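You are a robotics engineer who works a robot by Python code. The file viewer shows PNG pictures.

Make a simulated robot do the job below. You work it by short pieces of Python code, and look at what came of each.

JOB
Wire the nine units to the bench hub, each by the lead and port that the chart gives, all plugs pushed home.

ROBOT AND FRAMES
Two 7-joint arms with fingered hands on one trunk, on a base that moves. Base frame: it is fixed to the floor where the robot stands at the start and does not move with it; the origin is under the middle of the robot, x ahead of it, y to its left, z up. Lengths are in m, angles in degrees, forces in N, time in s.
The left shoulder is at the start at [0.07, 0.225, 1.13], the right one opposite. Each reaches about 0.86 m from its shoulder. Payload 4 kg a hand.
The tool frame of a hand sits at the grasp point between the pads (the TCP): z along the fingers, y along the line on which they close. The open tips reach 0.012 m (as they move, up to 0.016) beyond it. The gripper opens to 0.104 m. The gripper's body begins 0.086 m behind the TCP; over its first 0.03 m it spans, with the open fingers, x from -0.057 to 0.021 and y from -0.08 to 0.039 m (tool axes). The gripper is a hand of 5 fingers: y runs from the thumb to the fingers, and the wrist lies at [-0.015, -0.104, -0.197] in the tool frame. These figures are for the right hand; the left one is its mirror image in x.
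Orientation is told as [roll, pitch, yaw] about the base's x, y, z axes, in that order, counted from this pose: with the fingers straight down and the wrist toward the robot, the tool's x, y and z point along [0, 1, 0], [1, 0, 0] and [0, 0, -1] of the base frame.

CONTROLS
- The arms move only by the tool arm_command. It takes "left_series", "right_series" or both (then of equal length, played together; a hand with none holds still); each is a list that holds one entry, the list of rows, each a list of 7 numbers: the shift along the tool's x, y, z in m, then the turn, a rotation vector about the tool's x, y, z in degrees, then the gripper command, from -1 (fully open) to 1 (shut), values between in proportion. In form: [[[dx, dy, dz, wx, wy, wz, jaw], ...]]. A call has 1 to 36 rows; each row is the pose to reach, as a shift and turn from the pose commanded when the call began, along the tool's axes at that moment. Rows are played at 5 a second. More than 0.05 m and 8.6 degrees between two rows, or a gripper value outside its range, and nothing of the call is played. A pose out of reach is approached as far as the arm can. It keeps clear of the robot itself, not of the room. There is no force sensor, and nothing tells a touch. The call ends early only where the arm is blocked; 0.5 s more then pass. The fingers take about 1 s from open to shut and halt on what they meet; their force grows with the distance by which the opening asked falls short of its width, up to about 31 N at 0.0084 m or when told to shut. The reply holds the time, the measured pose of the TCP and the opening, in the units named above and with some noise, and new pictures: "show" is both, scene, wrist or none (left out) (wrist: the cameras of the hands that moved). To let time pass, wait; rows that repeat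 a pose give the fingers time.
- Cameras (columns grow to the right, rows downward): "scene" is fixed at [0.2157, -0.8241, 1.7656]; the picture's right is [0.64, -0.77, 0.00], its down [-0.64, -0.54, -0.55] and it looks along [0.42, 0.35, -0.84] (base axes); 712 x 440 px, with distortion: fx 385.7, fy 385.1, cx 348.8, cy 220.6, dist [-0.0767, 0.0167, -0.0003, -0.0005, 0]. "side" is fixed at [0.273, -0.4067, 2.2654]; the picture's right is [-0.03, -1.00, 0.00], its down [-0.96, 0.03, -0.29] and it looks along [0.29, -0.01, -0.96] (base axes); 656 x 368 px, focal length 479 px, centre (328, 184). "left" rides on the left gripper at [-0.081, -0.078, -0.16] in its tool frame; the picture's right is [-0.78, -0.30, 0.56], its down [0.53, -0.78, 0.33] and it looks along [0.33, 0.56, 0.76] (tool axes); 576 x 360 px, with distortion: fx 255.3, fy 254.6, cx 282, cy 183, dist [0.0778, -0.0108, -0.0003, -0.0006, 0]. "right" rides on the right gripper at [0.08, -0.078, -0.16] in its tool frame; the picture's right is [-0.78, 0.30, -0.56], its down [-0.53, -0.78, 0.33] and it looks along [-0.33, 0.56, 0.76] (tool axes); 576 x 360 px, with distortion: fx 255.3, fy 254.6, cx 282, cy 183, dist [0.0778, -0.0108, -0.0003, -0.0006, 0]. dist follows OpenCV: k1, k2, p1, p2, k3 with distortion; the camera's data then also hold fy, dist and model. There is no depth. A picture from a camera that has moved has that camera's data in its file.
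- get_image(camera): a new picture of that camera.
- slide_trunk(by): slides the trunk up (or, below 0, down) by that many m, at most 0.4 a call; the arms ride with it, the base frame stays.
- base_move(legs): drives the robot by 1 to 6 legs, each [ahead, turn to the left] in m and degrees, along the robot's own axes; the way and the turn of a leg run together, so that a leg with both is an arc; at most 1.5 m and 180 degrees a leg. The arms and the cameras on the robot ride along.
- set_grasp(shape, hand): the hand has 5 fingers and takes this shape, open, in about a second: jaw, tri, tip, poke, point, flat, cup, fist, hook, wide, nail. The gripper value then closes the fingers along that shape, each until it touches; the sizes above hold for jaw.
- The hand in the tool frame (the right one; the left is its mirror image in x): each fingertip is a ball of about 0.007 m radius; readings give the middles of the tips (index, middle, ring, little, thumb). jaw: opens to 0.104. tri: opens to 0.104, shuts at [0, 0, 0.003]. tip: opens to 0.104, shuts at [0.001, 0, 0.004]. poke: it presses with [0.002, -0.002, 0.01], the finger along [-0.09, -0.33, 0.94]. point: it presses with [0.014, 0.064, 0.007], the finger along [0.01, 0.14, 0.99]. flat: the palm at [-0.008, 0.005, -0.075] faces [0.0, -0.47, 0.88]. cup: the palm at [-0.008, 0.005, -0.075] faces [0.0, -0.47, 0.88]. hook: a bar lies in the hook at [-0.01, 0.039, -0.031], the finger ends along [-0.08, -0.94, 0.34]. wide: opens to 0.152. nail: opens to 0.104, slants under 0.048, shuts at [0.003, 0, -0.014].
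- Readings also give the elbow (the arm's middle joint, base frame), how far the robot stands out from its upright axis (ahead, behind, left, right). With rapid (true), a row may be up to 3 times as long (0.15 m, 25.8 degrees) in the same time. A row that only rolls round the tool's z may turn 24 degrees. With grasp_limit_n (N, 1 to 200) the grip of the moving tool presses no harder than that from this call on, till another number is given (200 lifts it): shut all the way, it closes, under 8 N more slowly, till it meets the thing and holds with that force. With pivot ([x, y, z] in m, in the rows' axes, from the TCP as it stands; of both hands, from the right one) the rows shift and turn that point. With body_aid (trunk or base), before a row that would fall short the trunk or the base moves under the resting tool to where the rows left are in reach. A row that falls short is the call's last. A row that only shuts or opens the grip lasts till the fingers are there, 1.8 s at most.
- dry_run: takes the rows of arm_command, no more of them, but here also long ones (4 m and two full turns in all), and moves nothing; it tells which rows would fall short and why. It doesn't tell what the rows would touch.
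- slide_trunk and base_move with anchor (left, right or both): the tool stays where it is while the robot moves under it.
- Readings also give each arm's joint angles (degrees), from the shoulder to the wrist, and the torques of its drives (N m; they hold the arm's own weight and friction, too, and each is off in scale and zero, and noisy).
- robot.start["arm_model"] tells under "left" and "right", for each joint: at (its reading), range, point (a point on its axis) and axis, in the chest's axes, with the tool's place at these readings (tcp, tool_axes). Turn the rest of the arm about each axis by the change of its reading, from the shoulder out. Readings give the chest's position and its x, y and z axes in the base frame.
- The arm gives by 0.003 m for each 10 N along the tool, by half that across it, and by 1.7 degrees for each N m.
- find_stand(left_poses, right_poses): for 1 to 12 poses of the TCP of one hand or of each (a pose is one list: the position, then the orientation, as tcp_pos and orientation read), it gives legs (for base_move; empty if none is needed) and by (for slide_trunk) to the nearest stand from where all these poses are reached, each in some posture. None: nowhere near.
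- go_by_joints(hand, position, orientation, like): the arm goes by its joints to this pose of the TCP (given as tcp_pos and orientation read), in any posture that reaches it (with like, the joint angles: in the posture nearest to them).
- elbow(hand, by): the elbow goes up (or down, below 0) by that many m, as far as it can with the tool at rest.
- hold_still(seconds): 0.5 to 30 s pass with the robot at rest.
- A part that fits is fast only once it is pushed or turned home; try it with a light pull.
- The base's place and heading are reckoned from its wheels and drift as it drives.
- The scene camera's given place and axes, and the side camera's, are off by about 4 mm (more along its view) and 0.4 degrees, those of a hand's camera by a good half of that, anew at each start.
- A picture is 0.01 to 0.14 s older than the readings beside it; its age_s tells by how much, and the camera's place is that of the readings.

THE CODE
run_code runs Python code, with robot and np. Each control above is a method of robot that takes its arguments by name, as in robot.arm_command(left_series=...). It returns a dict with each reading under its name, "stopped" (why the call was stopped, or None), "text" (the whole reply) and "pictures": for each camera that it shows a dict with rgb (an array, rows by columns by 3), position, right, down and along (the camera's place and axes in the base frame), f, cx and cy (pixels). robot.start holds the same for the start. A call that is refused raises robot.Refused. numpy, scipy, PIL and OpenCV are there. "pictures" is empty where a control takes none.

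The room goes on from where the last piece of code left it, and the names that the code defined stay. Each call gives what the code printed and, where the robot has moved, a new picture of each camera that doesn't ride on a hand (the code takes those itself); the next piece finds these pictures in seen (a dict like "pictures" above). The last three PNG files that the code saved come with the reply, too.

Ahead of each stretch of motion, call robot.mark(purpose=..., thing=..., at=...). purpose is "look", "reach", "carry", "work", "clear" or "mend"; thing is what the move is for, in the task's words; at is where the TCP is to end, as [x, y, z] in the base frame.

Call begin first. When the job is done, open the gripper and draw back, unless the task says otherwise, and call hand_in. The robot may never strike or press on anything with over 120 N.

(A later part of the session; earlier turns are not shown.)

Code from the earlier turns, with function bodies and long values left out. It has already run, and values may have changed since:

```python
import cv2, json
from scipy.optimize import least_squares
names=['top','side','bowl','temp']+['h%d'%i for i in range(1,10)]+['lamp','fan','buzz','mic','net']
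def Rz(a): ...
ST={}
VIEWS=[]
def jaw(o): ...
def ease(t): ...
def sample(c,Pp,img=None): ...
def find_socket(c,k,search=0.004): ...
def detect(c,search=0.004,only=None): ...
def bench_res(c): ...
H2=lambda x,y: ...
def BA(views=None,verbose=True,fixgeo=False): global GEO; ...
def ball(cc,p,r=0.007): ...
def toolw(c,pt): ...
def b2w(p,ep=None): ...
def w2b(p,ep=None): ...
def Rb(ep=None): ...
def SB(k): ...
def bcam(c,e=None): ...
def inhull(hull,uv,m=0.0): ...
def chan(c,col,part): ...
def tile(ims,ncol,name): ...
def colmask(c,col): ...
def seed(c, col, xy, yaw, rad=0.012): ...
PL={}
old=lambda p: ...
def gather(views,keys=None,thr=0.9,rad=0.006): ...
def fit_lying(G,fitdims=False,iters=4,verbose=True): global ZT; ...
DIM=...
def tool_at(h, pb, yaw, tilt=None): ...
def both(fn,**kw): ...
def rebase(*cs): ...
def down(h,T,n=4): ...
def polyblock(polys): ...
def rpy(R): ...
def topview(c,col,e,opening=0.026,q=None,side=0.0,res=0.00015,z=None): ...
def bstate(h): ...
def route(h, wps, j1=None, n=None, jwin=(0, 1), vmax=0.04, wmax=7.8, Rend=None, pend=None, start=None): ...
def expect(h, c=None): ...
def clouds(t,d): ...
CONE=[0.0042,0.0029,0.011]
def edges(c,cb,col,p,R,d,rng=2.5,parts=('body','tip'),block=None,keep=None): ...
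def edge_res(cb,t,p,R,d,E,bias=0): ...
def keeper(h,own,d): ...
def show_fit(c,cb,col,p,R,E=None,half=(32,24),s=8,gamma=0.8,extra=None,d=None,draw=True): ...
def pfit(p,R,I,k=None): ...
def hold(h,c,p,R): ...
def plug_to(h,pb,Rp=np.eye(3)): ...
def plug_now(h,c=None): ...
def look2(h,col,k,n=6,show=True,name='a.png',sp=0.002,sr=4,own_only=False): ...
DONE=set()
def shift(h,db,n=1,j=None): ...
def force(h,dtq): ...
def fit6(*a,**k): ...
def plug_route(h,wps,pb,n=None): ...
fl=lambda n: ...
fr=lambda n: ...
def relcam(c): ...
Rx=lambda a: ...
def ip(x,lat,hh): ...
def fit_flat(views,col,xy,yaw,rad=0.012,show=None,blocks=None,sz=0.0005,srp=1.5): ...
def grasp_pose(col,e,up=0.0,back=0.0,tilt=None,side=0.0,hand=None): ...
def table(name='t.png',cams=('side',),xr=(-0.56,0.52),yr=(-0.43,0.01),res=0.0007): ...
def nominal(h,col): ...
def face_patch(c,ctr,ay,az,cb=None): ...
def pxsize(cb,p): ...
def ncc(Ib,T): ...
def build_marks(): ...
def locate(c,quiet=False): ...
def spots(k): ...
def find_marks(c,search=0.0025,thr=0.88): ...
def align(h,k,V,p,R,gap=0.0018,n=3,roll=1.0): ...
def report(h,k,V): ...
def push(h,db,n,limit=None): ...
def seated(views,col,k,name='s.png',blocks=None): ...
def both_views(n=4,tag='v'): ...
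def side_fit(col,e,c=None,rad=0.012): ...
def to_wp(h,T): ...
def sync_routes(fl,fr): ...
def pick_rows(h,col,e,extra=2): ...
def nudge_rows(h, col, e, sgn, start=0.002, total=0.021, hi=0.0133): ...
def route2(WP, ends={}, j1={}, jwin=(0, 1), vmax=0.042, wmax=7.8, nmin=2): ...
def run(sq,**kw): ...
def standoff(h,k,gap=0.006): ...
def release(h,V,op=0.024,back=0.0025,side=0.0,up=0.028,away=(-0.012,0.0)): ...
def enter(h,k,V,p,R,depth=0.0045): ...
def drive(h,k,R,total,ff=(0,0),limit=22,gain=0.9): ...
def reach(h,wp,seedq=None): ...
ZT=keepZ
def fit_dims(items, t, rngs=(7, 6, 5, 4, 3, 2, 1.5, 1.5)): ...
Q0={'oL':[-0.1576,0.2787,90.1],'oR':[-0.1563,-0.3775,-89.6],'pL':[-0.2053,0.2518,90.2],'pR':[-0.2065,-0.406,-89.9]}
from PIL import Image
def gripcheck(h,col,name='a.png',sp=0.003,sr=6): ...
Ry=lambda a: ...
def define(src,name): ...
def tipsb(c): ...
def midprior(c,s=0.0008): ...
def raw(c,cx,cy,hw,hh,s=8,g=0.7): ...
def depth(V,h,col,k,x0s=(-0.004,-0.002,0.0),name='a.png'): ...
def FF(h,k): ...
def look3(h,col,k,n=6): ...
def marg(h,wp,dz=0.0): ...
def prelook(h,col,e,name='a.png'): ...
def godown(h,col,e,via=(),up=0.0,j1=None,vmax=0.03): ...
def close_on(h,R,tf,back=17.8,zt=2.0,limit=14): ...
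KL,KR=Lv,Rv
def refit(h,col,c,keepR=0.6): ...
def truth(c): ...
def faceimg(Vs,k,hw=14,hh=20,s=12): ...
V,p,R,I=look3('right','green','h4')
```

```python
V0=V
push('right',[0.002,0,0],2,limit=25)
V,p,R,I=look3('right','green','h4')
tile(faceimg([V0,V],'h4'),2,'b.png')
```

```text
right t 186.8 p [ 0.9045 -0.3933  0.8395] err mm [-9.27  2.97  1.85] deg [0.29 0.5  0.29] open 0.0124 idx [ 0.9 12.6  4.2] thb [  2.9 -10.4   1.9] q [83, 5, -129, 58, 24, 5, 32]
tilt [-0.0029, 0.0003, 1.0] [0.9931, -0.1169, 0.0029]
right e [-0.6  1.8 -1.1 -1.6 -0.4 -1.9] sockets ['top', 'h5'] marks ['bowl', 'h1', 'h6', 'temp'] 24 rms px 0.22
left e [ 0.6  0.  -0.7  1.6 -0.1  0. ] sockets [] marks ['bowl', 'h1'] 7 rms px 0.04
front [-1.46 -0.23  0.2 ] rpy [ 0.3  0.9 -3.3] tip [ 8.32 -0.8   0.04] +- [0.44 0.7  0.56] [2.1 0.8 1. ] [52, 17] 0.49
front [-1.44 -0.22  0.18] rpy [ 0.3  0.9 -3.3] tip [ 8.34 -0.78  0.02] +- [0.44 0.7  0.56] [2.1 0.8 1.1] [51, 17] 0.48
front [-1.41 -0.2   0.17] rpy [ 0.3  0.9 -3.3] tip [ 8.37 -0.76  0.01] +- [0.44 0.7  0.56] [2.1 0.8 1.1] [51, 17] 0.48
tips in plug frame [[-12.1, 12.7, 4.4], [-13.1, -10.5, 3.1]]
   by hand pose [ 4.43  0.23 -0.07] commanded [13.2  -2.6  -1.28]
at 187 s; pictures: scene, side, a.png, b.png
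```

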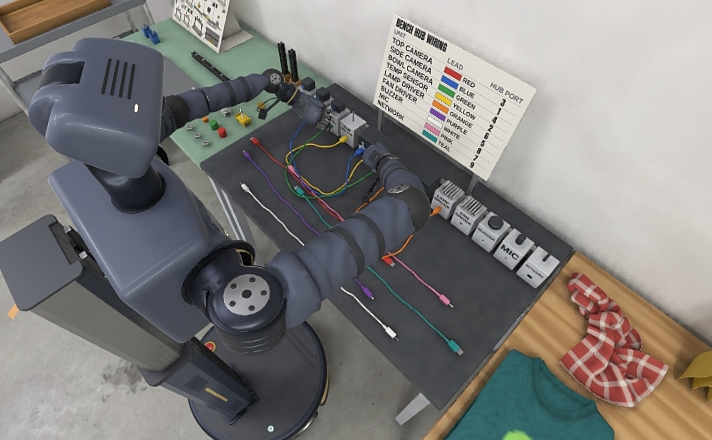

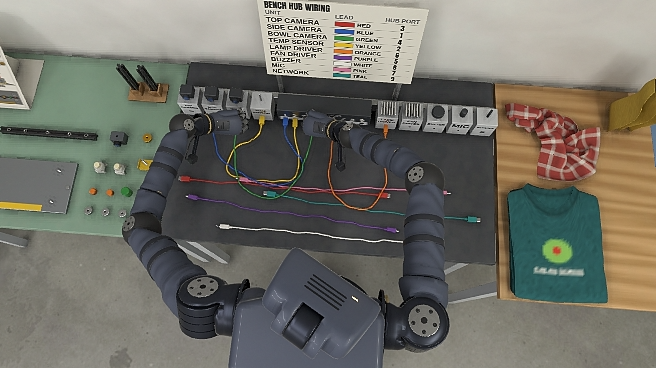

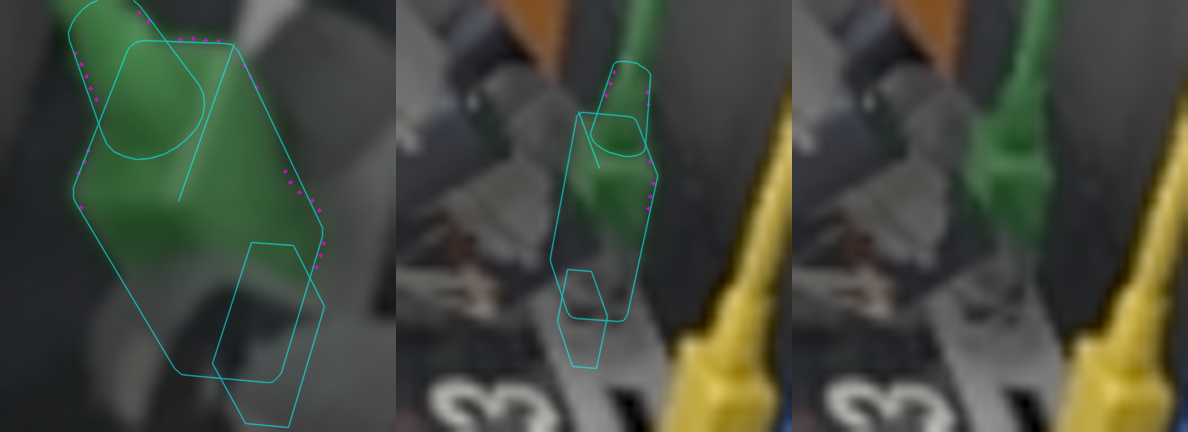

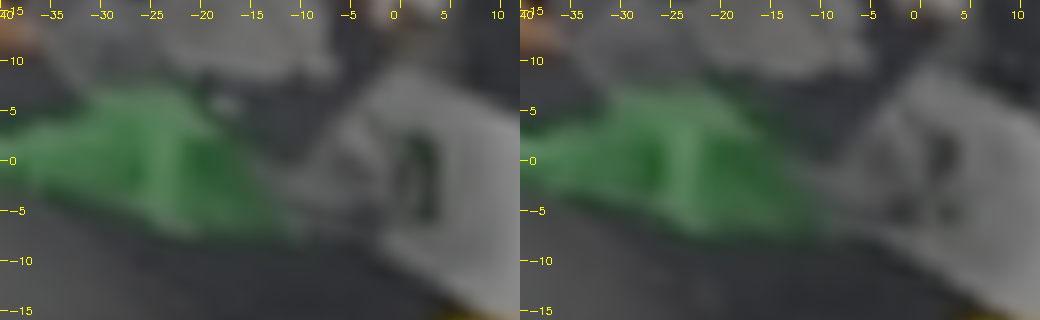

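```python
release('right',V,op=0.025,back=0.004,up=0.028,away=(-0.016,-0.004))
DONE.add('h4')
Lv,Rv=both_views(n=6); 
seated([Rv,Lv],'yellow','h2',name='a.png'); seated([Rv,Lv],'blue','h1',name='a.png'); seated([Rv,Lv],'green','h4')
Image.fromarray(np.hstack([Lv['rgb'],Rv['rgb']]).astype(np.uint8)).resize((1728,540)).save('b.png')
c=table()
```

```text
right t 188.5 p [ 0.9027 -0.3925  0.8385] err mm [ 1.23 -0.45 -0.5 ] deg [ 0.15  0.12 -0.24] open 0.0244 idx [ 1.1 20.2  4.5] thb [  0.2 -19.9   2.9] q [83, 6, -127, 60, 23, 2, 31]
right t 189.7 p [ 0.8856 -0.3959  0.8663] err mm [ 0.49 -1.78 -0.7 ] deg [ 0.15  0.12 -0.44] open 0.0249 idx [ 1.1 20.2  4.5] thb [  0.2 -19.9   2.9] q [87, 10, -126, 70, 24, -2, 31]
left e [-1.3 -0.7 -0.1 -1.7 -0.2 -0.4] sockets ['h8', 'h9'] marks ['bowl', 'h1', 'h3', 'h4', 'side'] 13 rms px 0.11
right e [-0.6  1.2 -0.2 -0.7 -0.6 -0.3] sockets ['top', 'h3', 'h5'] marks ['bowl', 'h1', 'h4', 'h6', 'temp'] 24 rms px 0.22
front [-1.34  0.23 -0.25] rpy [ 0.  -1.6  3.1] tip [8.44 0.77 0.01] +- [0.17 0.25 0.17] [0.7 0.2 0.4] [90, 66] 0.56
front [-0.87 -0.14 -0.08] rpy [1.5 1.1 1.5] tip [ 8.93  0.11 -0.26] +- [0.19 0.32 0.18] [0.6 0.3 0.6] [77, 79] 0.41
front [-1.04  0.18 -0.08] rpy [ 1.6  0.7 -1.7] tip [ 8.75 -0.12 -0.2 ] +- [0.31 0.33 0.28] [1.  0.5 0.6] [105, 68] 0.42
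at 190 s; pictures: scene, side, s.png, b.png, t.png
```

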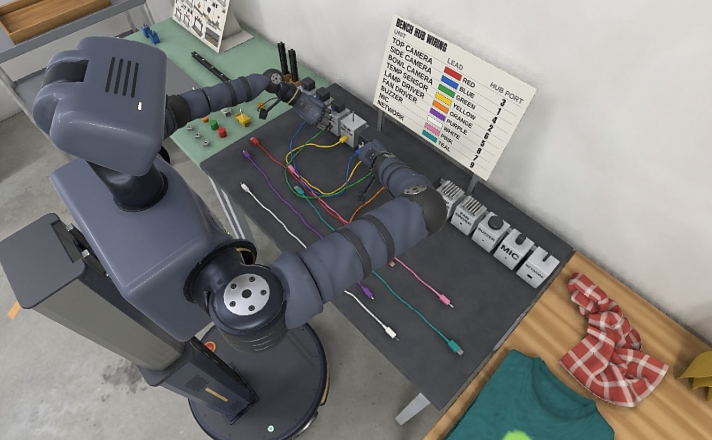

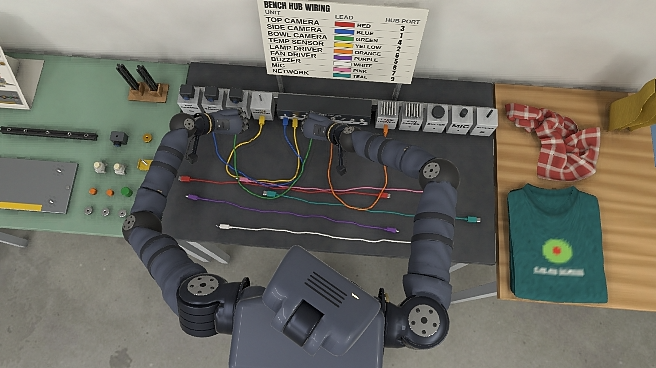

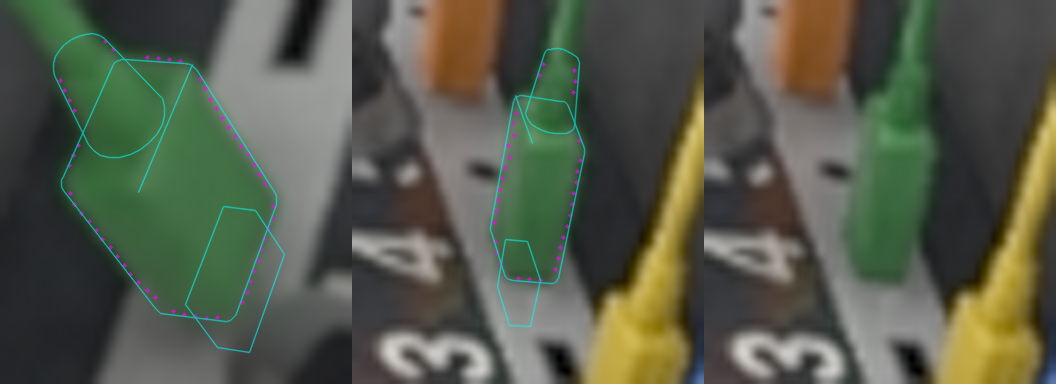

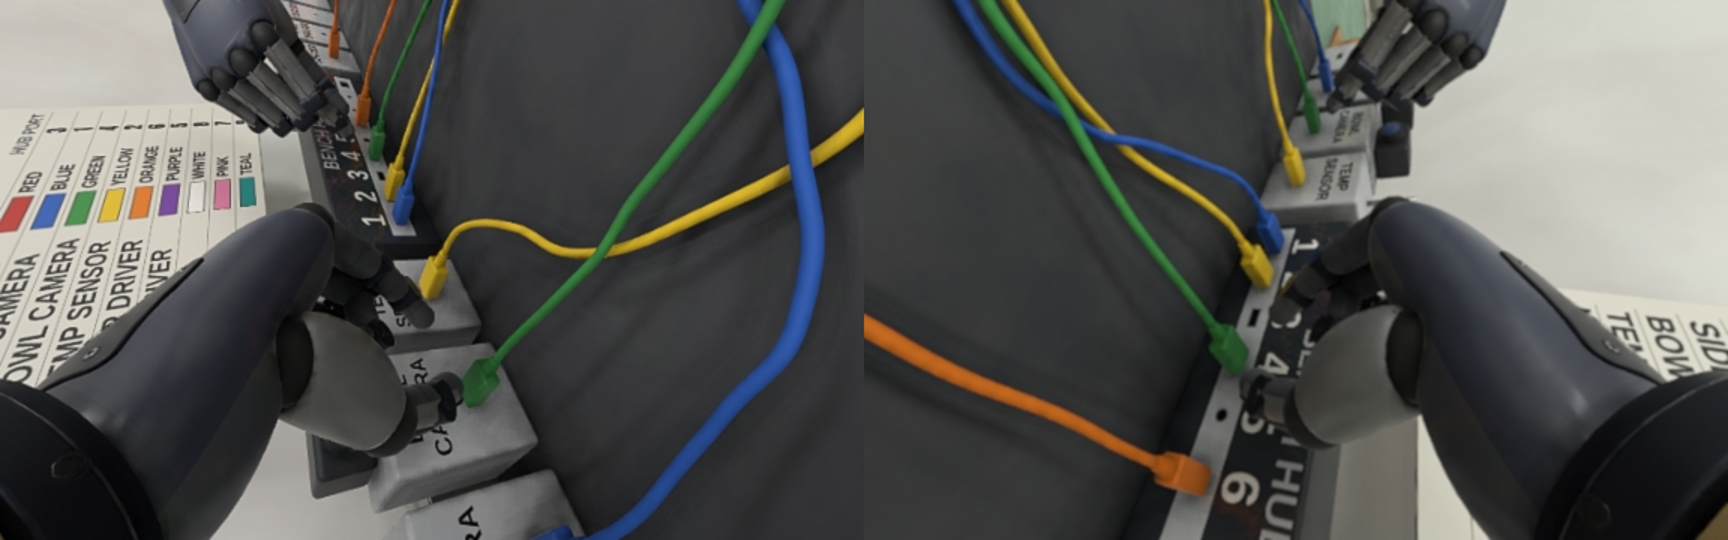

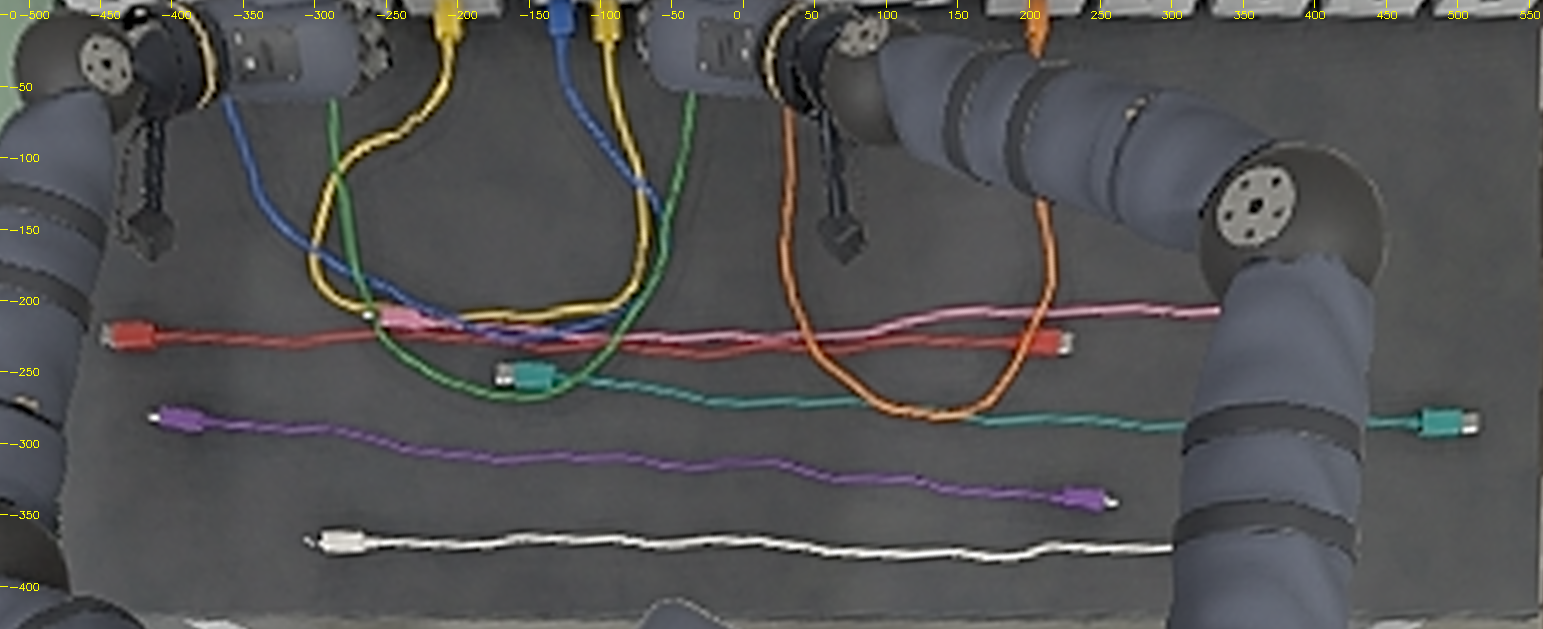

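```python
print([(c['id'],c['hand'],c['tag']) for c in VIEWS[-34:]])
tile([raw(KL,490,36,70,36,6),raw(KR,145,22,40,22,10),raw(KR,45,145,45,50,5),raw(KL,440,280,36,26,8)],2,'a.png')
```

```text
[(119, 'left', 'pre'), (120, 'left', 'pre'), (121, 'left', 'grip'), (122, 'right', 'v'), (123, 'left', 'grip'), (124, 'right', 'v'), (125, 'right', 'pre'), (126, 'right', 'grip'), (127, 'left', 'v'), (128, 'right', 'v'), (129, 'left', 'ins'), (130, 'right', 'obs'), (131, 'left', 'ins'), (132, 'right', 'obs'), (133, 'left', 'ins'), (134, 'right', 'obs'), (135, 'left', 'ins'), (136, 'right', 'obs'), (137, 'left', 'ins'), (138, 'right', 'obs'), (139, 'left', 'v'), (140, 'right', 'v'), (141, 'right', 'ins'), (142, 'left', 'obs'), (143, 'right', 'ins'), (144, 'left', 'obs'), (145, 'right', 'ins'), (146, 'left', 'obs'), (147, 'right', 'ins'), (148, 'left', 'obs'), (149, 'right', 'ins'), (150, 'left', 'obs'), (151, 'left', 'v'), (152, 'right', 'v')]
at 190 s; pictures: a.png
```

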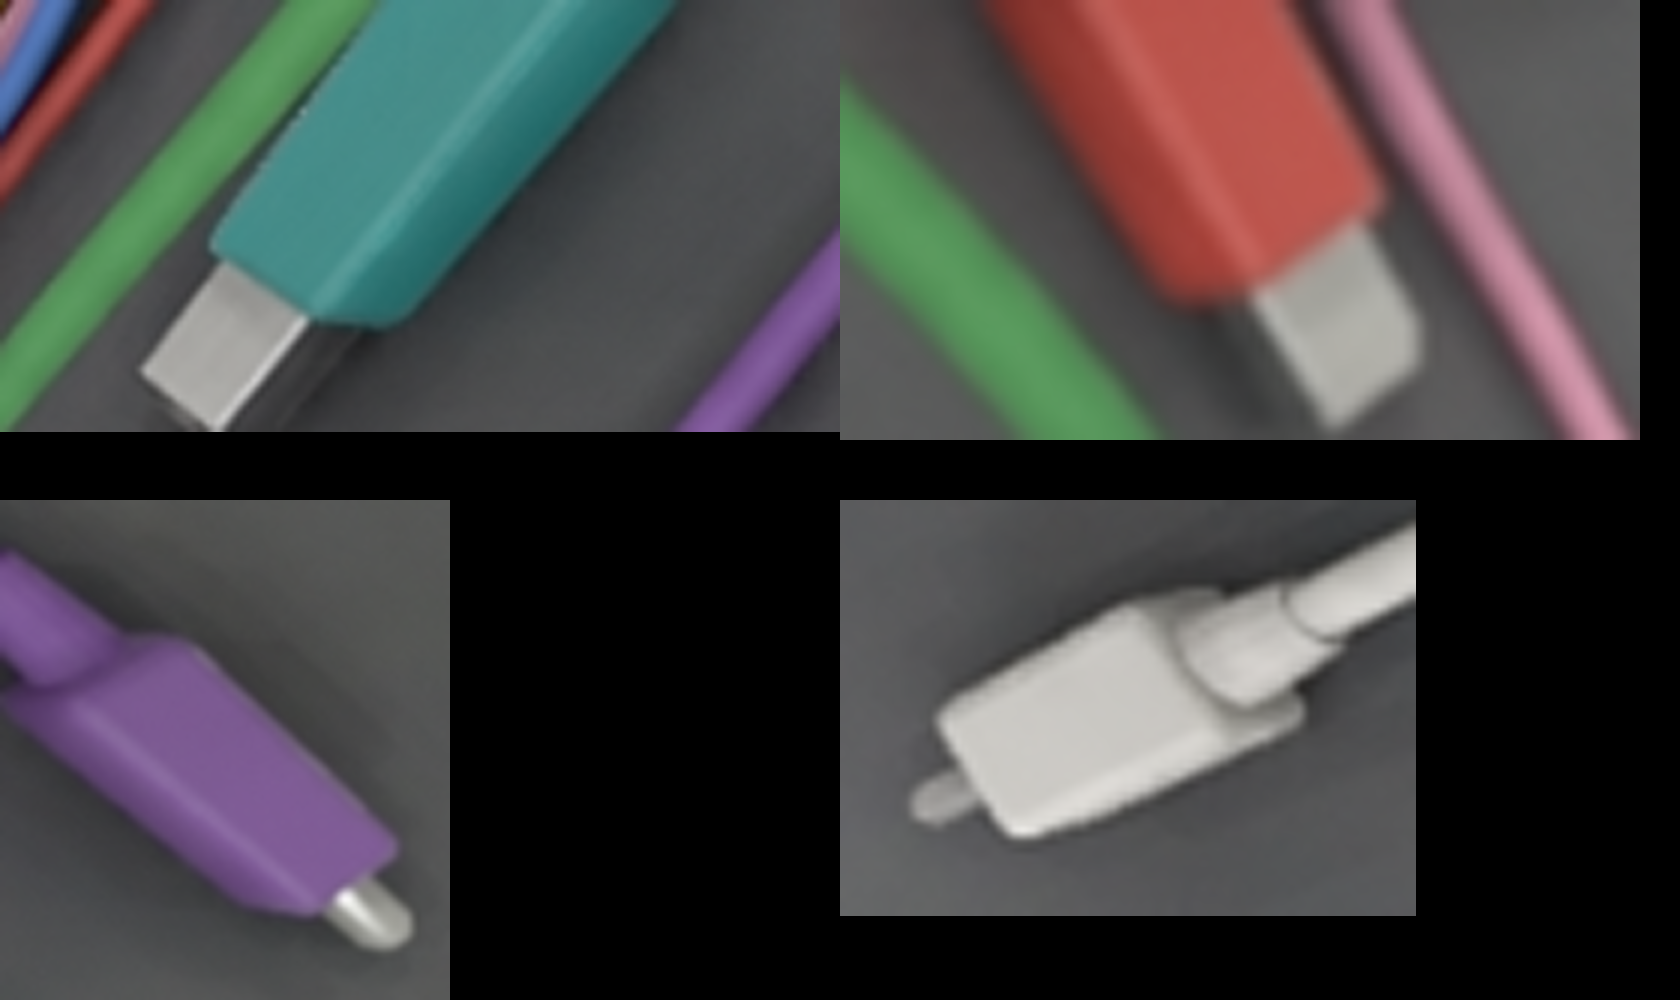

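```python
print(CONE)
def fit_dims2(items,t,rngs=(5,4,3,2,1.5,1.5),parts=('body','tip','cone')):
    global CONE
    keys=sorted({i[2] for i in items}); d0=DIM[t].copy(); nk=len(keys); C0=np.array(CONE,float)
    x=np.concatenate([d0,[ZT-0.0004],C0,[0]]+[Q0[k] for k in keys]+[np.zeros(3*len(items))]); cbs=[bcam(i[0]) for i in items]; b=12
    def st(x,i):
        global CONE
        d=x[:7].copy(); CONE=x[8:11].copy()
        if t in('dc','jack'): d[6]=d[5]
        q=x[b+3*keys.index(items[i][2]):][:3]; o=x[b+3*nk+3*i:][:3]
        return np.array([q[0],q[1],x[7]+d[2]/2])+o,Rz(q[2]),d
    for rg in rngs:
        EE=[edges(it[0],cbs[i],it[1],*st(x,i),rg,parts=parts) for i,it in enumerate(items)]
        def res(x):
            r=np.concatenate([edge_res(cbs[i],t,*st(x,i),EE[i],bias=x[11])/0.4 for i in range(len(items))]); k=max(1.2,rg*0.8)
            return np.concatenate([np.sign(r)*k*np.sqrt(np.log1p((r/k)**2)),(x[:7]-d0)/[.002,.001,.001,.0004,.003,.001,.001],[(x[7]+0.0314)/0.0003],(x[8:11]-C0)/[.001,.001,.001],[x[11]/0.15],x[b+3*nk:]/0.0003])
        s=least_squares(res,x,x_scale='jac',max_nfev=30); x=s.x
    sg=np.sqrt(np.diag(np.linalg.inv(s.jac.T@s.jac)))
    print(t,np.round(st(x,0)[2]*1000,2),'+-',np.round(sg[:7]*1000,2),'ZT',round(x[7]*1000,2),'cone',np.round(x[8:11]*1000,2),'bias',round(x[11],2),np.round(x[b:b+3*nk].reshape(-1,3)*[1000,1000,1],1).tolist(),'rms',np.sqrt(np.mean(s.fun**2)))
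    ims=[]
    for i,it in enumerate(items):
        p,R,d=st(x,i); dist=np.linalg.norm(cbs[i]['position']-p); hf=int(np.clip(7.5/dist,22,80))
        ims.append(cv2.resize(show_fit(it[0],cbs[i],it[1],p,R,EE[i],half=(hf,hf),s=max(2,int(220/hf)),d=d),(440,440)))
    out=st(x,0)[2],x[8:11].copy(),ims; CONE=C0; return out
Q0={'gR':np.array([-0.1671,-0.3505,-98.3]),'rR':np.array([-0.229,-0.2195,-89]),'pR':np.array([-0.339,-0.250,-95]),'tL':np.array([-0.272,0.157,85]),'wL':np.array([-0.367,0.290,90]),'wR':np.array([-0.372,-0.366,-90])}
d1,c1,i1=fit_dims2([(VIEWS[124],'green','gR'),(KR,'red','rR')],'usb')
d2,c2,i2=fit_dims2([(KR,'purple','pR')],'dc',rngs=(8,6,4,3,2,1.5))
d3,c3,i3=fit_dims2([(KL,'teal','tL')],'rj',rngs=(8,6,4,3,2,1.5))
d4,c4,i4=fit_dims2([(KL,'white','wL'),(KR,'white','wR')],'jack',rngs=(6,4,3,2,1.5))
tile(i1+i2+i3+i4,3,'a.png')
```

```text
[0.0042, 0.0029, 0.011]
usb [27.51 15.8   9.77  1.37  9.64  9.62  1.3 ] +- [0.26 0.26 0.3  0.36 0.13 0.27 0.34] ZT -31.4 cone [ 4.06  2.57 10.95] bias -0.17 [[-167.7, -350.4, -98.6], [-231.2, -221.1, -88.7]] rms 0.3559788850665203
dc [21.98 12.94 10.45  2.43  8.83  3.97  3.97] +- [0.58 0.29 0.44 0.37 3.   0.17 1.  ] ZT -31.4 cone [7.21 6.25 9.22] bias 0.02 [[-341.8, -252.9, -92.8]] rms 0.7217766131065959
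rj [25.98 15.41 12.48  1.56 11.86  8.79  5.71] +- [2.   0.37 0.34 0.38 0.15 0.32 0.43] ZT -31.43 cone [ 4.2  2.9 11. ] bias -0.11 [[-271.7, 158.9, 81.8]] rms 0.9634249520739773
jack [28.1  12.11 11.82  1.82 13.01  3.45  3.45] +- [0.5  0.18 0.48 0.38 3.   0.21 1.  ] ZT -31.4 cone [ 4.3   2.51 10.95] bias 0.05 [[-369.4, 291.9, 89.5], [-375.8, -368.1, -90.3]] rms 0.37928081869232866
at 190 s; pictures: a.png
```

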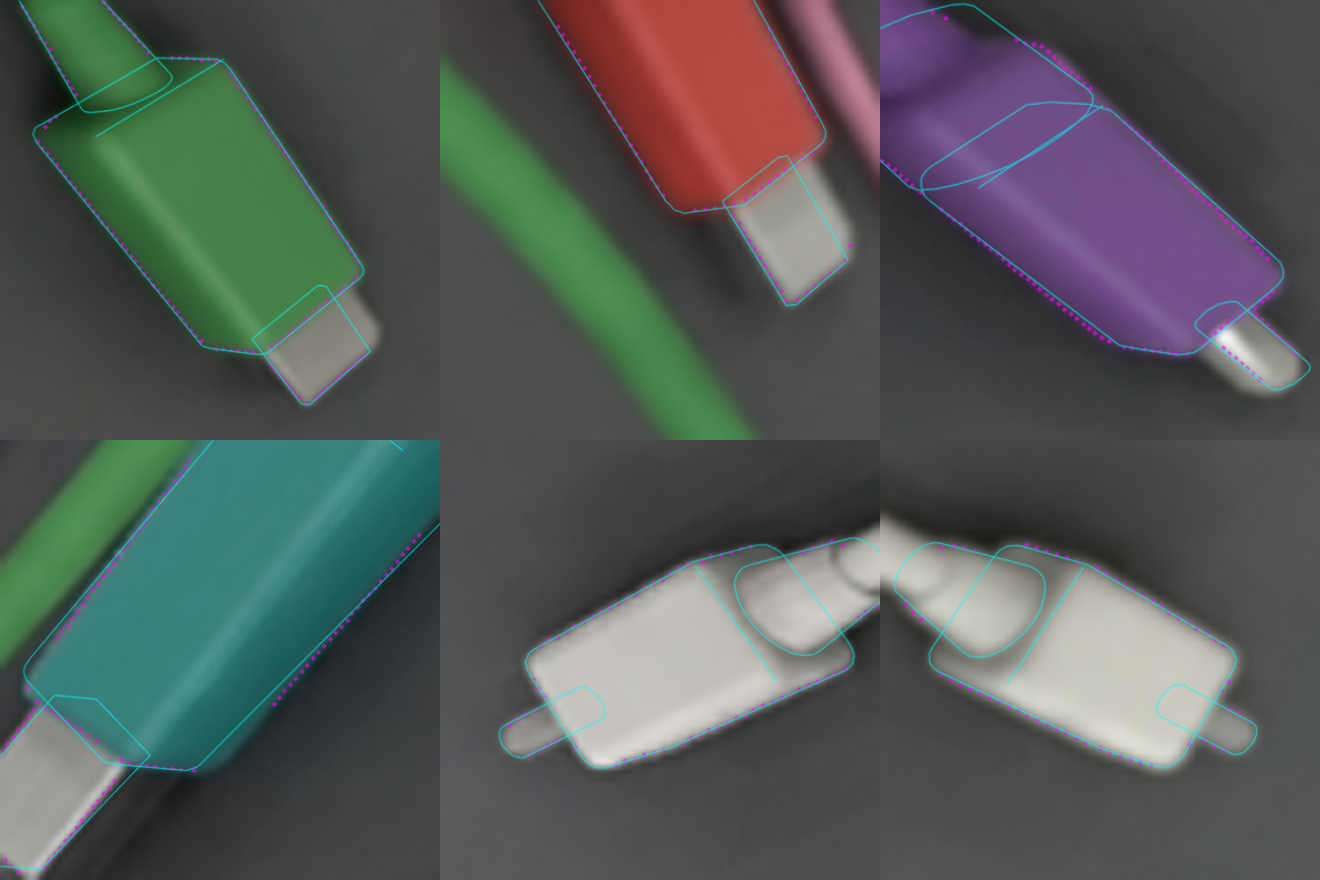

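```python
CONE=[0.00415,0.00255,0.011]
DIM['usb']=np.array([27.7,15.8,9.8,1.4,9.7,12,4])/1000
for col,k,vs in(('blue','h1',[Rv,Lv]),('yellow','h2',[Rv,Lv]),('green','h4',[Rv,Lv]),('orange','h6',[Rv,Lv]),('yellow','temp',[Lv,Rv]),('green','bowl',[Lv,Rv])):
    print(k,end=' '); seated(vs,col,k,name='s_%s.png'%k)
import os
tile([np.array(Image.open('s_%s.png'%k)) for k in('h2','temp')],1,'a.png')
for k in('h1','h2','h4','h6','temp','bowl'): os.remove('s_%s.png'%k)
print({k:np.round(SB(k)*1000,2).tolist() for k in names})
Q0['pR']=np.array([-0.3418,-0.2529,-93]); Q0['tL']=np.array([-0.2735,0.159,86])
DIM['rj']=np.array([27.8,15.8,13.8,1.9,12.6,11.4,7.8])/1000
d3,c3,i3=fit_dims2([(KL,'teal','tL')],'rj',rngs=(10,8,6,4,3,2,1.5),parts=('body',))
d2,c2,i2=fit_dims2([(KR,'purple','pR')],'dc',rngs=(4,3,2,1.5),parts=('body','cone'))
tile(i3+i2,2,'b.png')
```

```text
h1 front [-0.52 -0.31 -0.19] rpy [1.6 1.4 1.1] tip [ 9.17 -0.13 -0.43] +- [0.19 0.32 0.17] [0.6 0.3 0.5] [77, 80] 0.4
h2 front [-1.06  0.33 -0.35] rpy [-0.1 -1.2  3.5] tip [ 8.62  0.92 -0.15] +- [0.18 0.25 0.16] [0.6 0.2 0.4] [94, 68] 0.59
h4 front [-0.78  0.24 -0.17] rpy [ 1.6  1.  -1.4] tip [ 8.92  0.   -0.35] +- [0.31 0.33 0.27] [1.  0.5 0.6] [104, 70] 0.41
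h6 front [-0.92  0.4  -0.01] rpy [ 1.7 -0.4  3.7] tip [7.86 0.97 0.06] +- [0.23 0.1  0.18] [0.4 0.3 0.1] [112, 69] 0.6
temp front [-0.57 -0.03  0.07] rpy [-0.1  0.9  0. ] tip [ 9.13 -0.03 -0.08] +- [0.18 0.25 0.16] [0.6 0.2 0.4] [89, 80] 0.62
bowl front [-0.14 -0.3  -0.15] rpy [-0.4  0.7 -0.9] tip [ 9.56 -0.46 -0.27] +- [0.33 0.29 0.3 ] [1.1 0.5 0.5] [96, 76] 0.41
{'top': [-0.03, 435.14, -0.03], 'side': [-0.03, 357.06, -0.03], 'bowl': [-0.03, 278.99, -0.03], 'temp': [-0.03, 200.91, -0.03], 'h1': [0.0, 123.84, 0.0], 'h2': [0.0, 92.88, 0.0], 'h3': [0.0, 61.92, 0.0], 'h4': [0.0, 30.96, 0.0], 'h5': [0.0, 0.0, 0.0], 'h6': [0.0, -30.96, 0.0], 'h7': [0.0, -61.92, 0.0], 'h8': [0.0, -92.88, 0.0], 'h9': [0.0, -123.84, 0.0], 'lamp': [-0.03, -203.0, -0.03], 'fan': [-0.03, -281.08, -0.03], 'buzz': [-0.03, -359.15, -0.03], 'mic': [-0.03, -437.23, -0.03], 'net': [-0.03, -515.3, -0.03]}
rj [27.81 16.   12.44  1.94 12.6  11.4   7.8 ] +- [2.   0.39 0.33 0.38 3.   1.   1.  ] ZT -31.41 cone [ 4.15  2.55 11.  ] bias 0.01 [[-273.4, 159.0, 88.8]] rms 0.19625323226403282
dc [27.8  11.98 11.92  1.9   8.8   5.4   5.4 ] +- [0.34 0.29 0.43 0.37 3.   1.   1.  ] ZT -31.4 cone [ 4.    2.74 11.02] bias 0.0 [[-342.7, -252.0, -94.9]] rms 0.18424251705436312
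at 190 s; pictures: a.png, b.png
```

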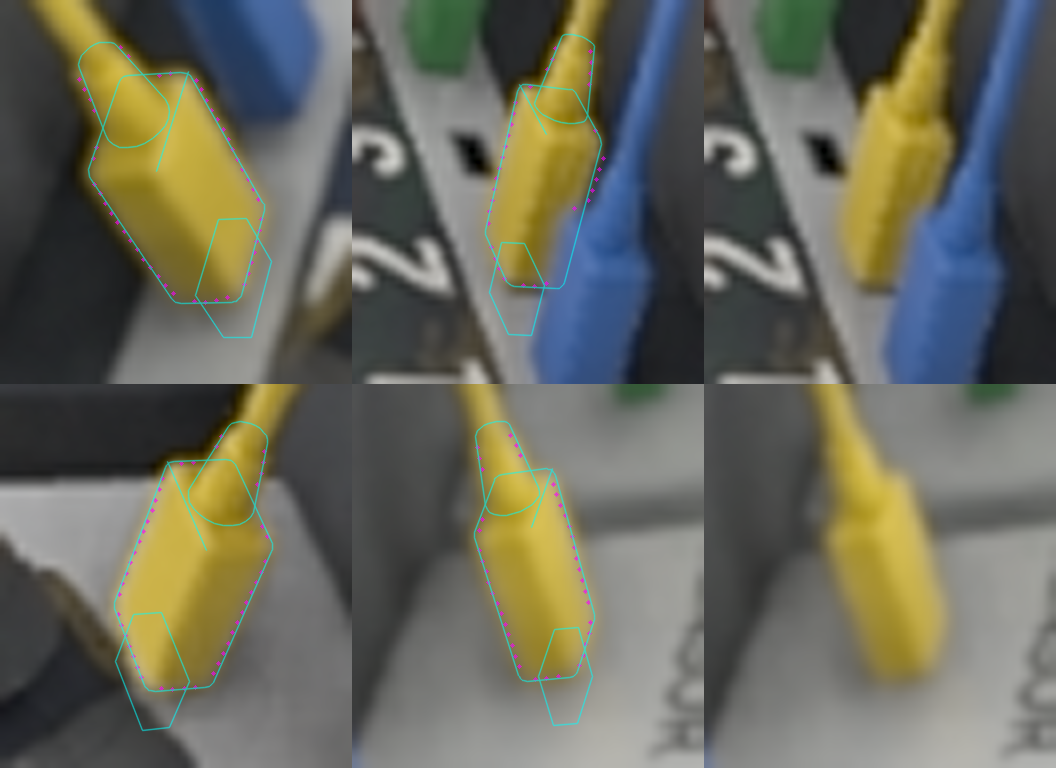

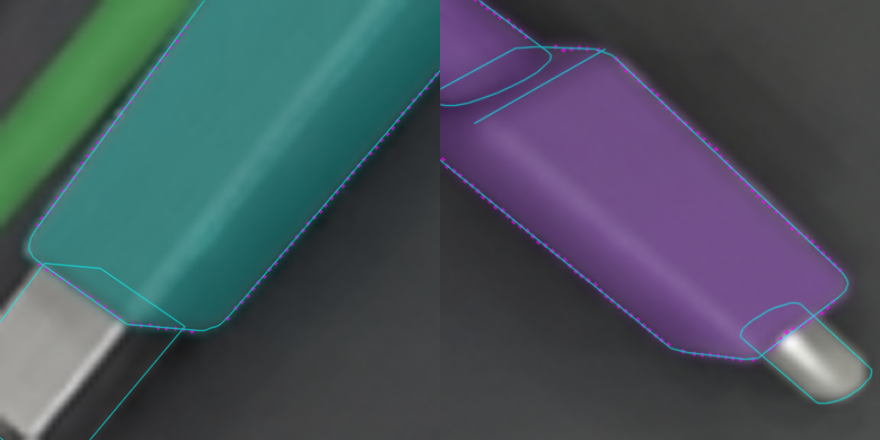

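```python
DIM['rj']=np.array([27.8,16,12.5,1.9,12.3,11.4,7.8])/1000
DIM['dc'][0]=0.0278; DIM['jack'][0]=0.0279
rebase(Lv,Rv)
q1,ia=fit_flat([VIEWS[124]],'pink',[-0.207,-0.407],-90,rad=0.006)
q2,ib=fit_flat([KR],'pink',[-0.207,-0.407],-90,rad=0.006)
PL['pink','R']=q1
T=grasp_pose('pink','R',up=0.0005,hand='right'); w=to_wp('right',T)
WP={'right':[(-0.075,-0.06,0.07,-15),(-0.17,-0.31,0.06,-72),(w[0],w[1],w[2]+0.022,w[3]),w],
    'left':[(-0.07,0.25,0.06,8),(-0.17,0.13,0.06,62),(-0.203,0.075,0.04,84),(-0.205,0.07,0.036,86)]}
sq=route2(WP,j1={'left':jaw(0.024),'right':jaw(0.024)},jwin=(0,0.5))
robot.mark(purpose='reach',thing='pink lead, plug for the MIC',at=T[0].tolist())
print(marg('right',(-0.195,-0.625,0.045,-90)))
ok=run(sq); print(ok)
if ok: Rv,p,R,tf=prelook('right','pink','R')
```

```text
pink 0.97 front [-207.6  -406.47  -24.91] rpy [  0.2  -0.  -90. ] tip [-207.6  -419.47  -24.9 ] +- [0.15 0.43 0.44] [0.6 0.8 0.2] [164] 0.21
pink 0.95 front [-209.26 -406.32  -24.47] rpy [  0.3  -0.7 -91. ] tip [-209.48 -419.31  -24.32] +- [0.86 0.83 0.68] [1.4 1.  1.2] [66] 0.35
46
DRY 19 every row is in reach
left fingertips at the last pose, as now bent (base frame): [[0.74, -0.335, 0.868], [0.712, -0.356, 0.914], [0.71, -0.348, 0.929], [0.71, -0.344, 0.942], [0.7, -0.328, 0.869]]
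right fingertips at the last pose, as now bent (base frame): [[0.685, -0.79, 0.806], [0.664, -0.763, 0.852], [0.66, -0.769, 0.868], [0.658, -0.773, 0.881], [0.645, -0.786, 0.808]]
left t 193.8 p [ 0.7196 -0.3332  0.8703] err mm [-1.48 -0.26  0.31] deg [ 0.22  0.06 -0.39] open 0.0236 idx [ 0.1 19.4  4.8] thb [  0.5 -20.3   3.4] q [25, 6, -55, 103, -30, -108, 22]
right t 193.8 p [ 0.6651 -0.7861  0.8108] err mm [ 0.58 -0.85  1.51] deg [0.02 0.2  0.21] open 0.0234 idx [ 0.  20.7  3.6] thb [ -0.9 -20.    3. ] q [71, 52, -117, 110, 13, -83, 74]
True
right e [-1.1  0.1 -0.4  1.  -0.3 -0.6] sockets ['buzz', 'mic'] marks ['buzz', 'mic'] 27 rms px 0.11
front [-208.27 -405.54  -25.41] rpy [ -0.5  -0.3 -90.1] tip [-208.29 -418.54  -25.35] +- [0.65 1.07 0.48] [2.7 0.7 0.8] [38] 0.2
hand off [ 0.  -0.1  1.5] tips in plug frame [[-15.8, 22.2, 2.3], [-15.3, -18.5, 3.1]]
at 194 s; pictures: scene, side, a.png
```

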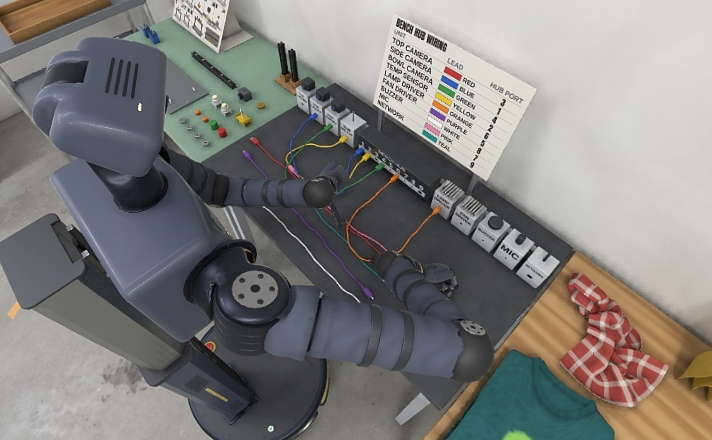

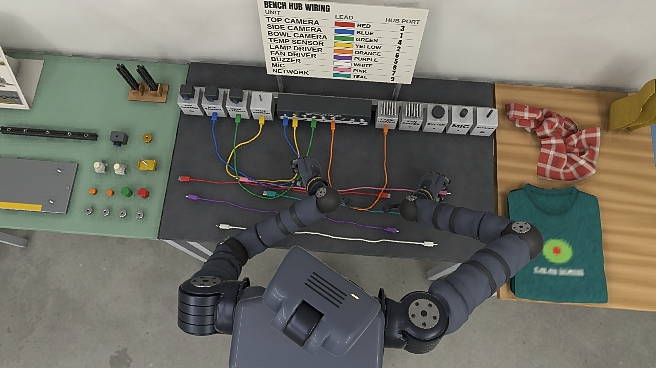

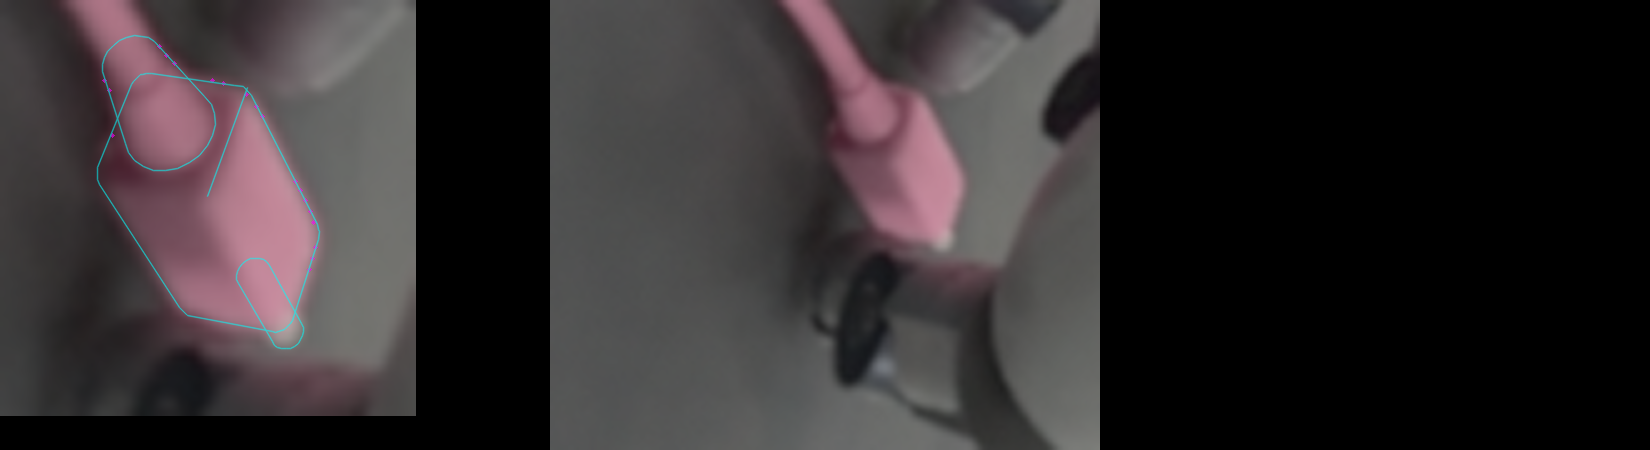

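```python
close_on('right',R,tf,back=18.5,zt=1.8)
tp=np.array(ST['right_fingertips']); d=(tp[0,1]-tp[4,1])*1000; print('tips',d)
if d>21:
    sq=route('right',[(-0.205,-0.397,-0.008,-90),(-0.19,-0.46,0.025,-89),(-0.175,-0.55,0.04,-88)],vmax=0.018)
    robot.mark(purpose='carry',thing='pink lead, drawn out from under the other leads',at=sq[-1][0].tolist())
    print(run({'right':sq}))
    Lv,Rv=both_views()
    Image.fromarray(np.hstack([Lv['rgb'],Rv['rgb']]).astype(np.uint8)).resize((1728,540)).save('b.png')
    c=table()
```

```text
right t 194.8 p [ 0.6658 -0.7828  0.8102] err mm [ 2.75 -0.7   1.82] deg [ 0.   -0.    0.11] open 0.0166 idx [ 1.  11.4  2.9] thb [ -0.1 -10.1   0.4] q [71, 52, -117, 110, 12, -84, 74]
tips 21.5
DRY 13 every row is in reach
right fingertips at the last pose, as now bent (base frame): [[0.69, -0.952, 0.872], [0.679, -0.922, 0.922], [0.674, -0.929, 0.937], [0.673, -0.934, 0.949], [0.669, -0.95, 0.874]]
right t 197.8 p [ 0.6786 -0.9492  0.8755] err mm [ 0.86 -0.22  1.51] deg [ 0.13  0.29 -0.09] open 0.0108 idx [ 1.1 10.8  4.5] thb [  1.2 -10.5   2.2] q [83, 73, -118, 103, 16, -58, 54]
True
left e [-0.8 -0.3  0.4  0.3 -0.7  1. ] sockets ['h3', 'h5'] marks ['h1', 'h3', 'h4', 'h5'] 12 rms px 0.06
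right e [-0.9 -1.  -0.1 -0.9  0.7 -1. ] sockets ['net'] marks ['net'] 9 rms px 0.05
at 198 s; pictures: scene, side, b.png, t.png
```

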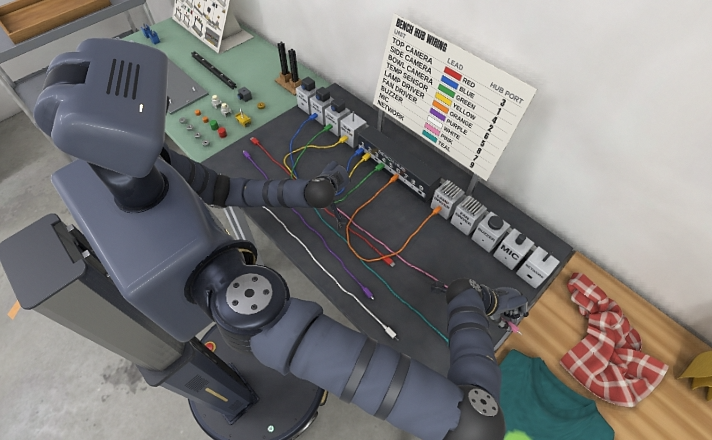

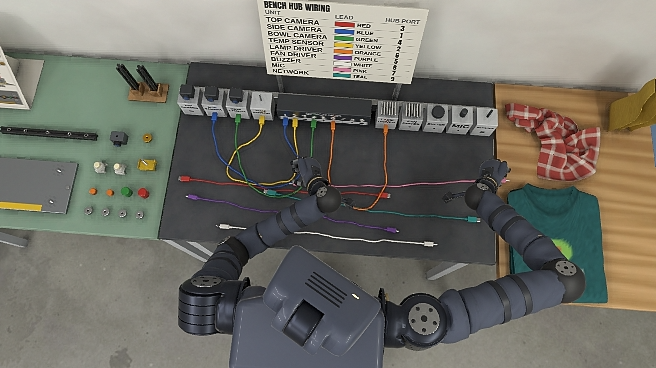

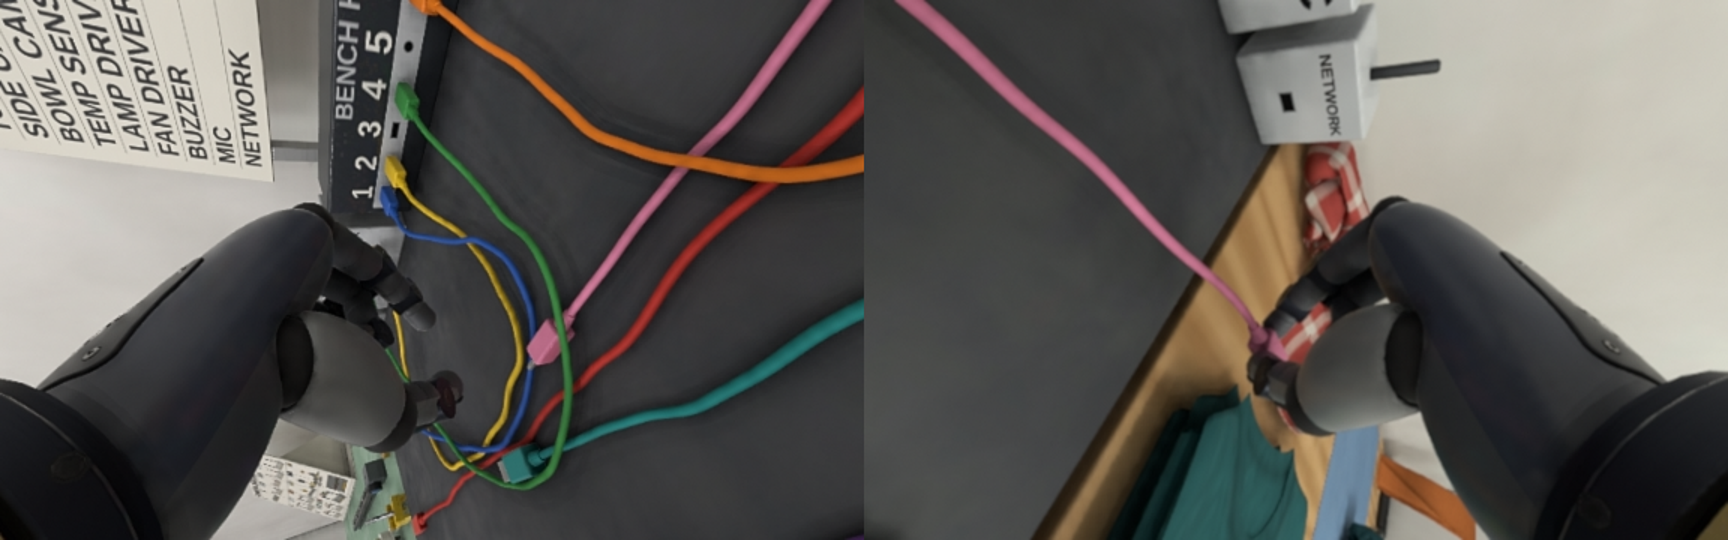

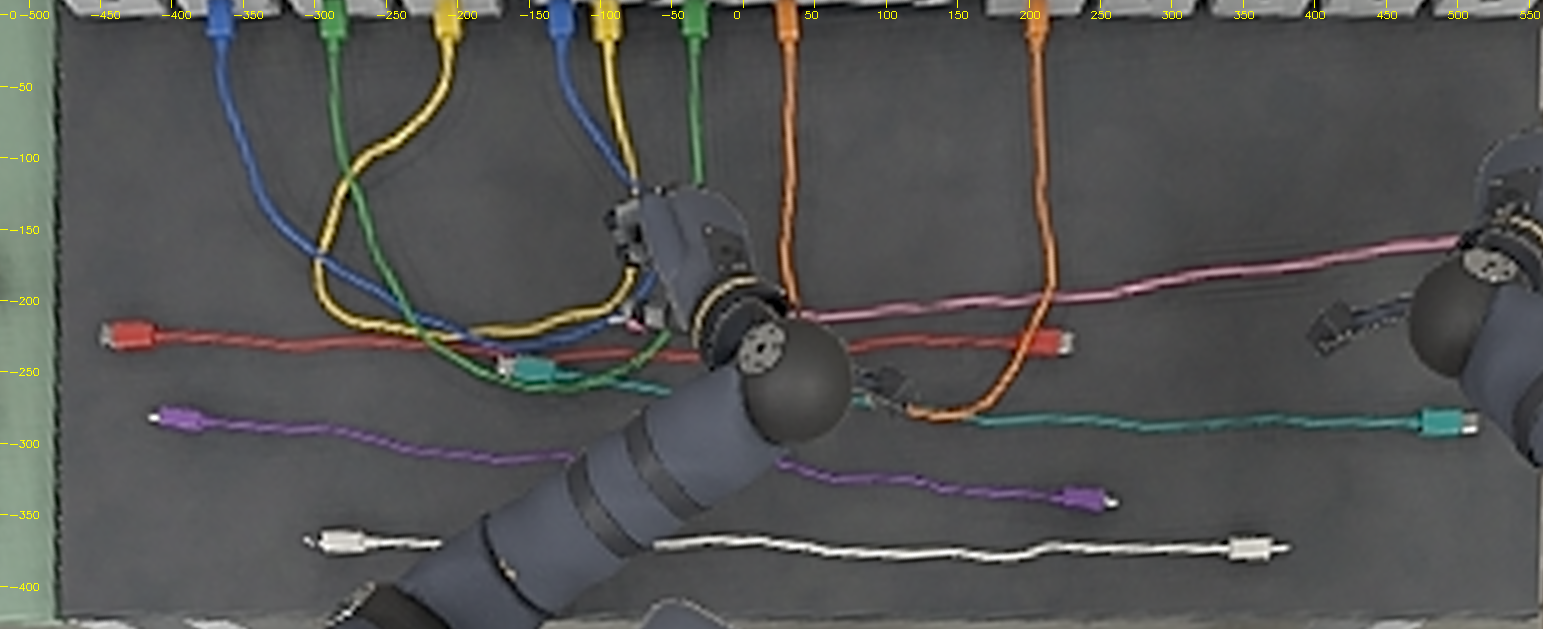

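```python
sq=route2({'right':[(-0.168,-0.608,0.04,-88)],'left':[(-0.209,0.008,0.016,88)]},vmax=0.012)
robot.mark(purpose='carry',thing='pink lead, drawn out from under the other leads',at=sq['right'][-1][0].tolist())
print(run(sq))
Lv,Rv=both_views()
PL['pink','L'],ia=fit_flat([Lv],'pink',[-0.213,0.021],93,rad=0.012)
tile(ia+[topview(Lv,'pink','L',0.024)],3,'a.png')
Image.fromarray(np.hstack([Lv['rgb'],Rv['rgb']]).astype(np.uint8)).resize((1728,540)).save('b.png')
```

```text
DRY 6 every row is in reach
left fingertips at the last pose, as now bent (base frame): [[0.728, -0.395, 0.848], [0.702, -0.418, 0.892], [0.699, -0.409, 0.909], [0.699, -0.405, 0.922], [0.689, -0.389, 0.849]]
right fingertips at the last pose, as now bent (base frame): [[0.69, -1.011, 0.871], [0.68, -0.977, 0.926], [0.677, -0.985, 0.941], [0.676, -0.991, 0.953], [0.668, -1.008, 0.872]]
left t 199.5 p [ 0.7074 -0.3934  0.8514] err mm [-2.41  0.61  1.41] deg [ 0.05  0.3  -0.19] open 0.0236 idx [ 0.1 19.4  4.8] thb [  0.5 -20.3   3.4] q [28, -2, -60, 91, -31, -110, 30]
right t 199.5 p [ 0.6791 -1.0094  0.8737] err mm [ 1.29 -2.   -0.29] deg [ 0.13  0.29 -0.09] open 0.0108 idx [ 1.1 10.8  4.5] thb [  1.2 -10.5   2.2] q [84, 76, -119, 95, 18, -48, 50]
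True
left e [ 0.4  0.7  0.1 -2.6 -0.   0.5] sockets ['h5', 'h7'] marks ['h3', 'h4', 'h5', 'h6'] 12 rms px 0.18
right e [0. 0. 0. 0. 0. 0.] sockets [] marks [] 0 rms px None
pink 0.04 front [-213.73    6.55  -25.42] rpy [  0.    1.2 134.6] tip [-222.86   15.8   -25.69] +- [4.47 4.32 0.91] [1.5 1.5 2.7] [42] 0.75
at 199 s; pictures: scene, side, a.png, b.png
```

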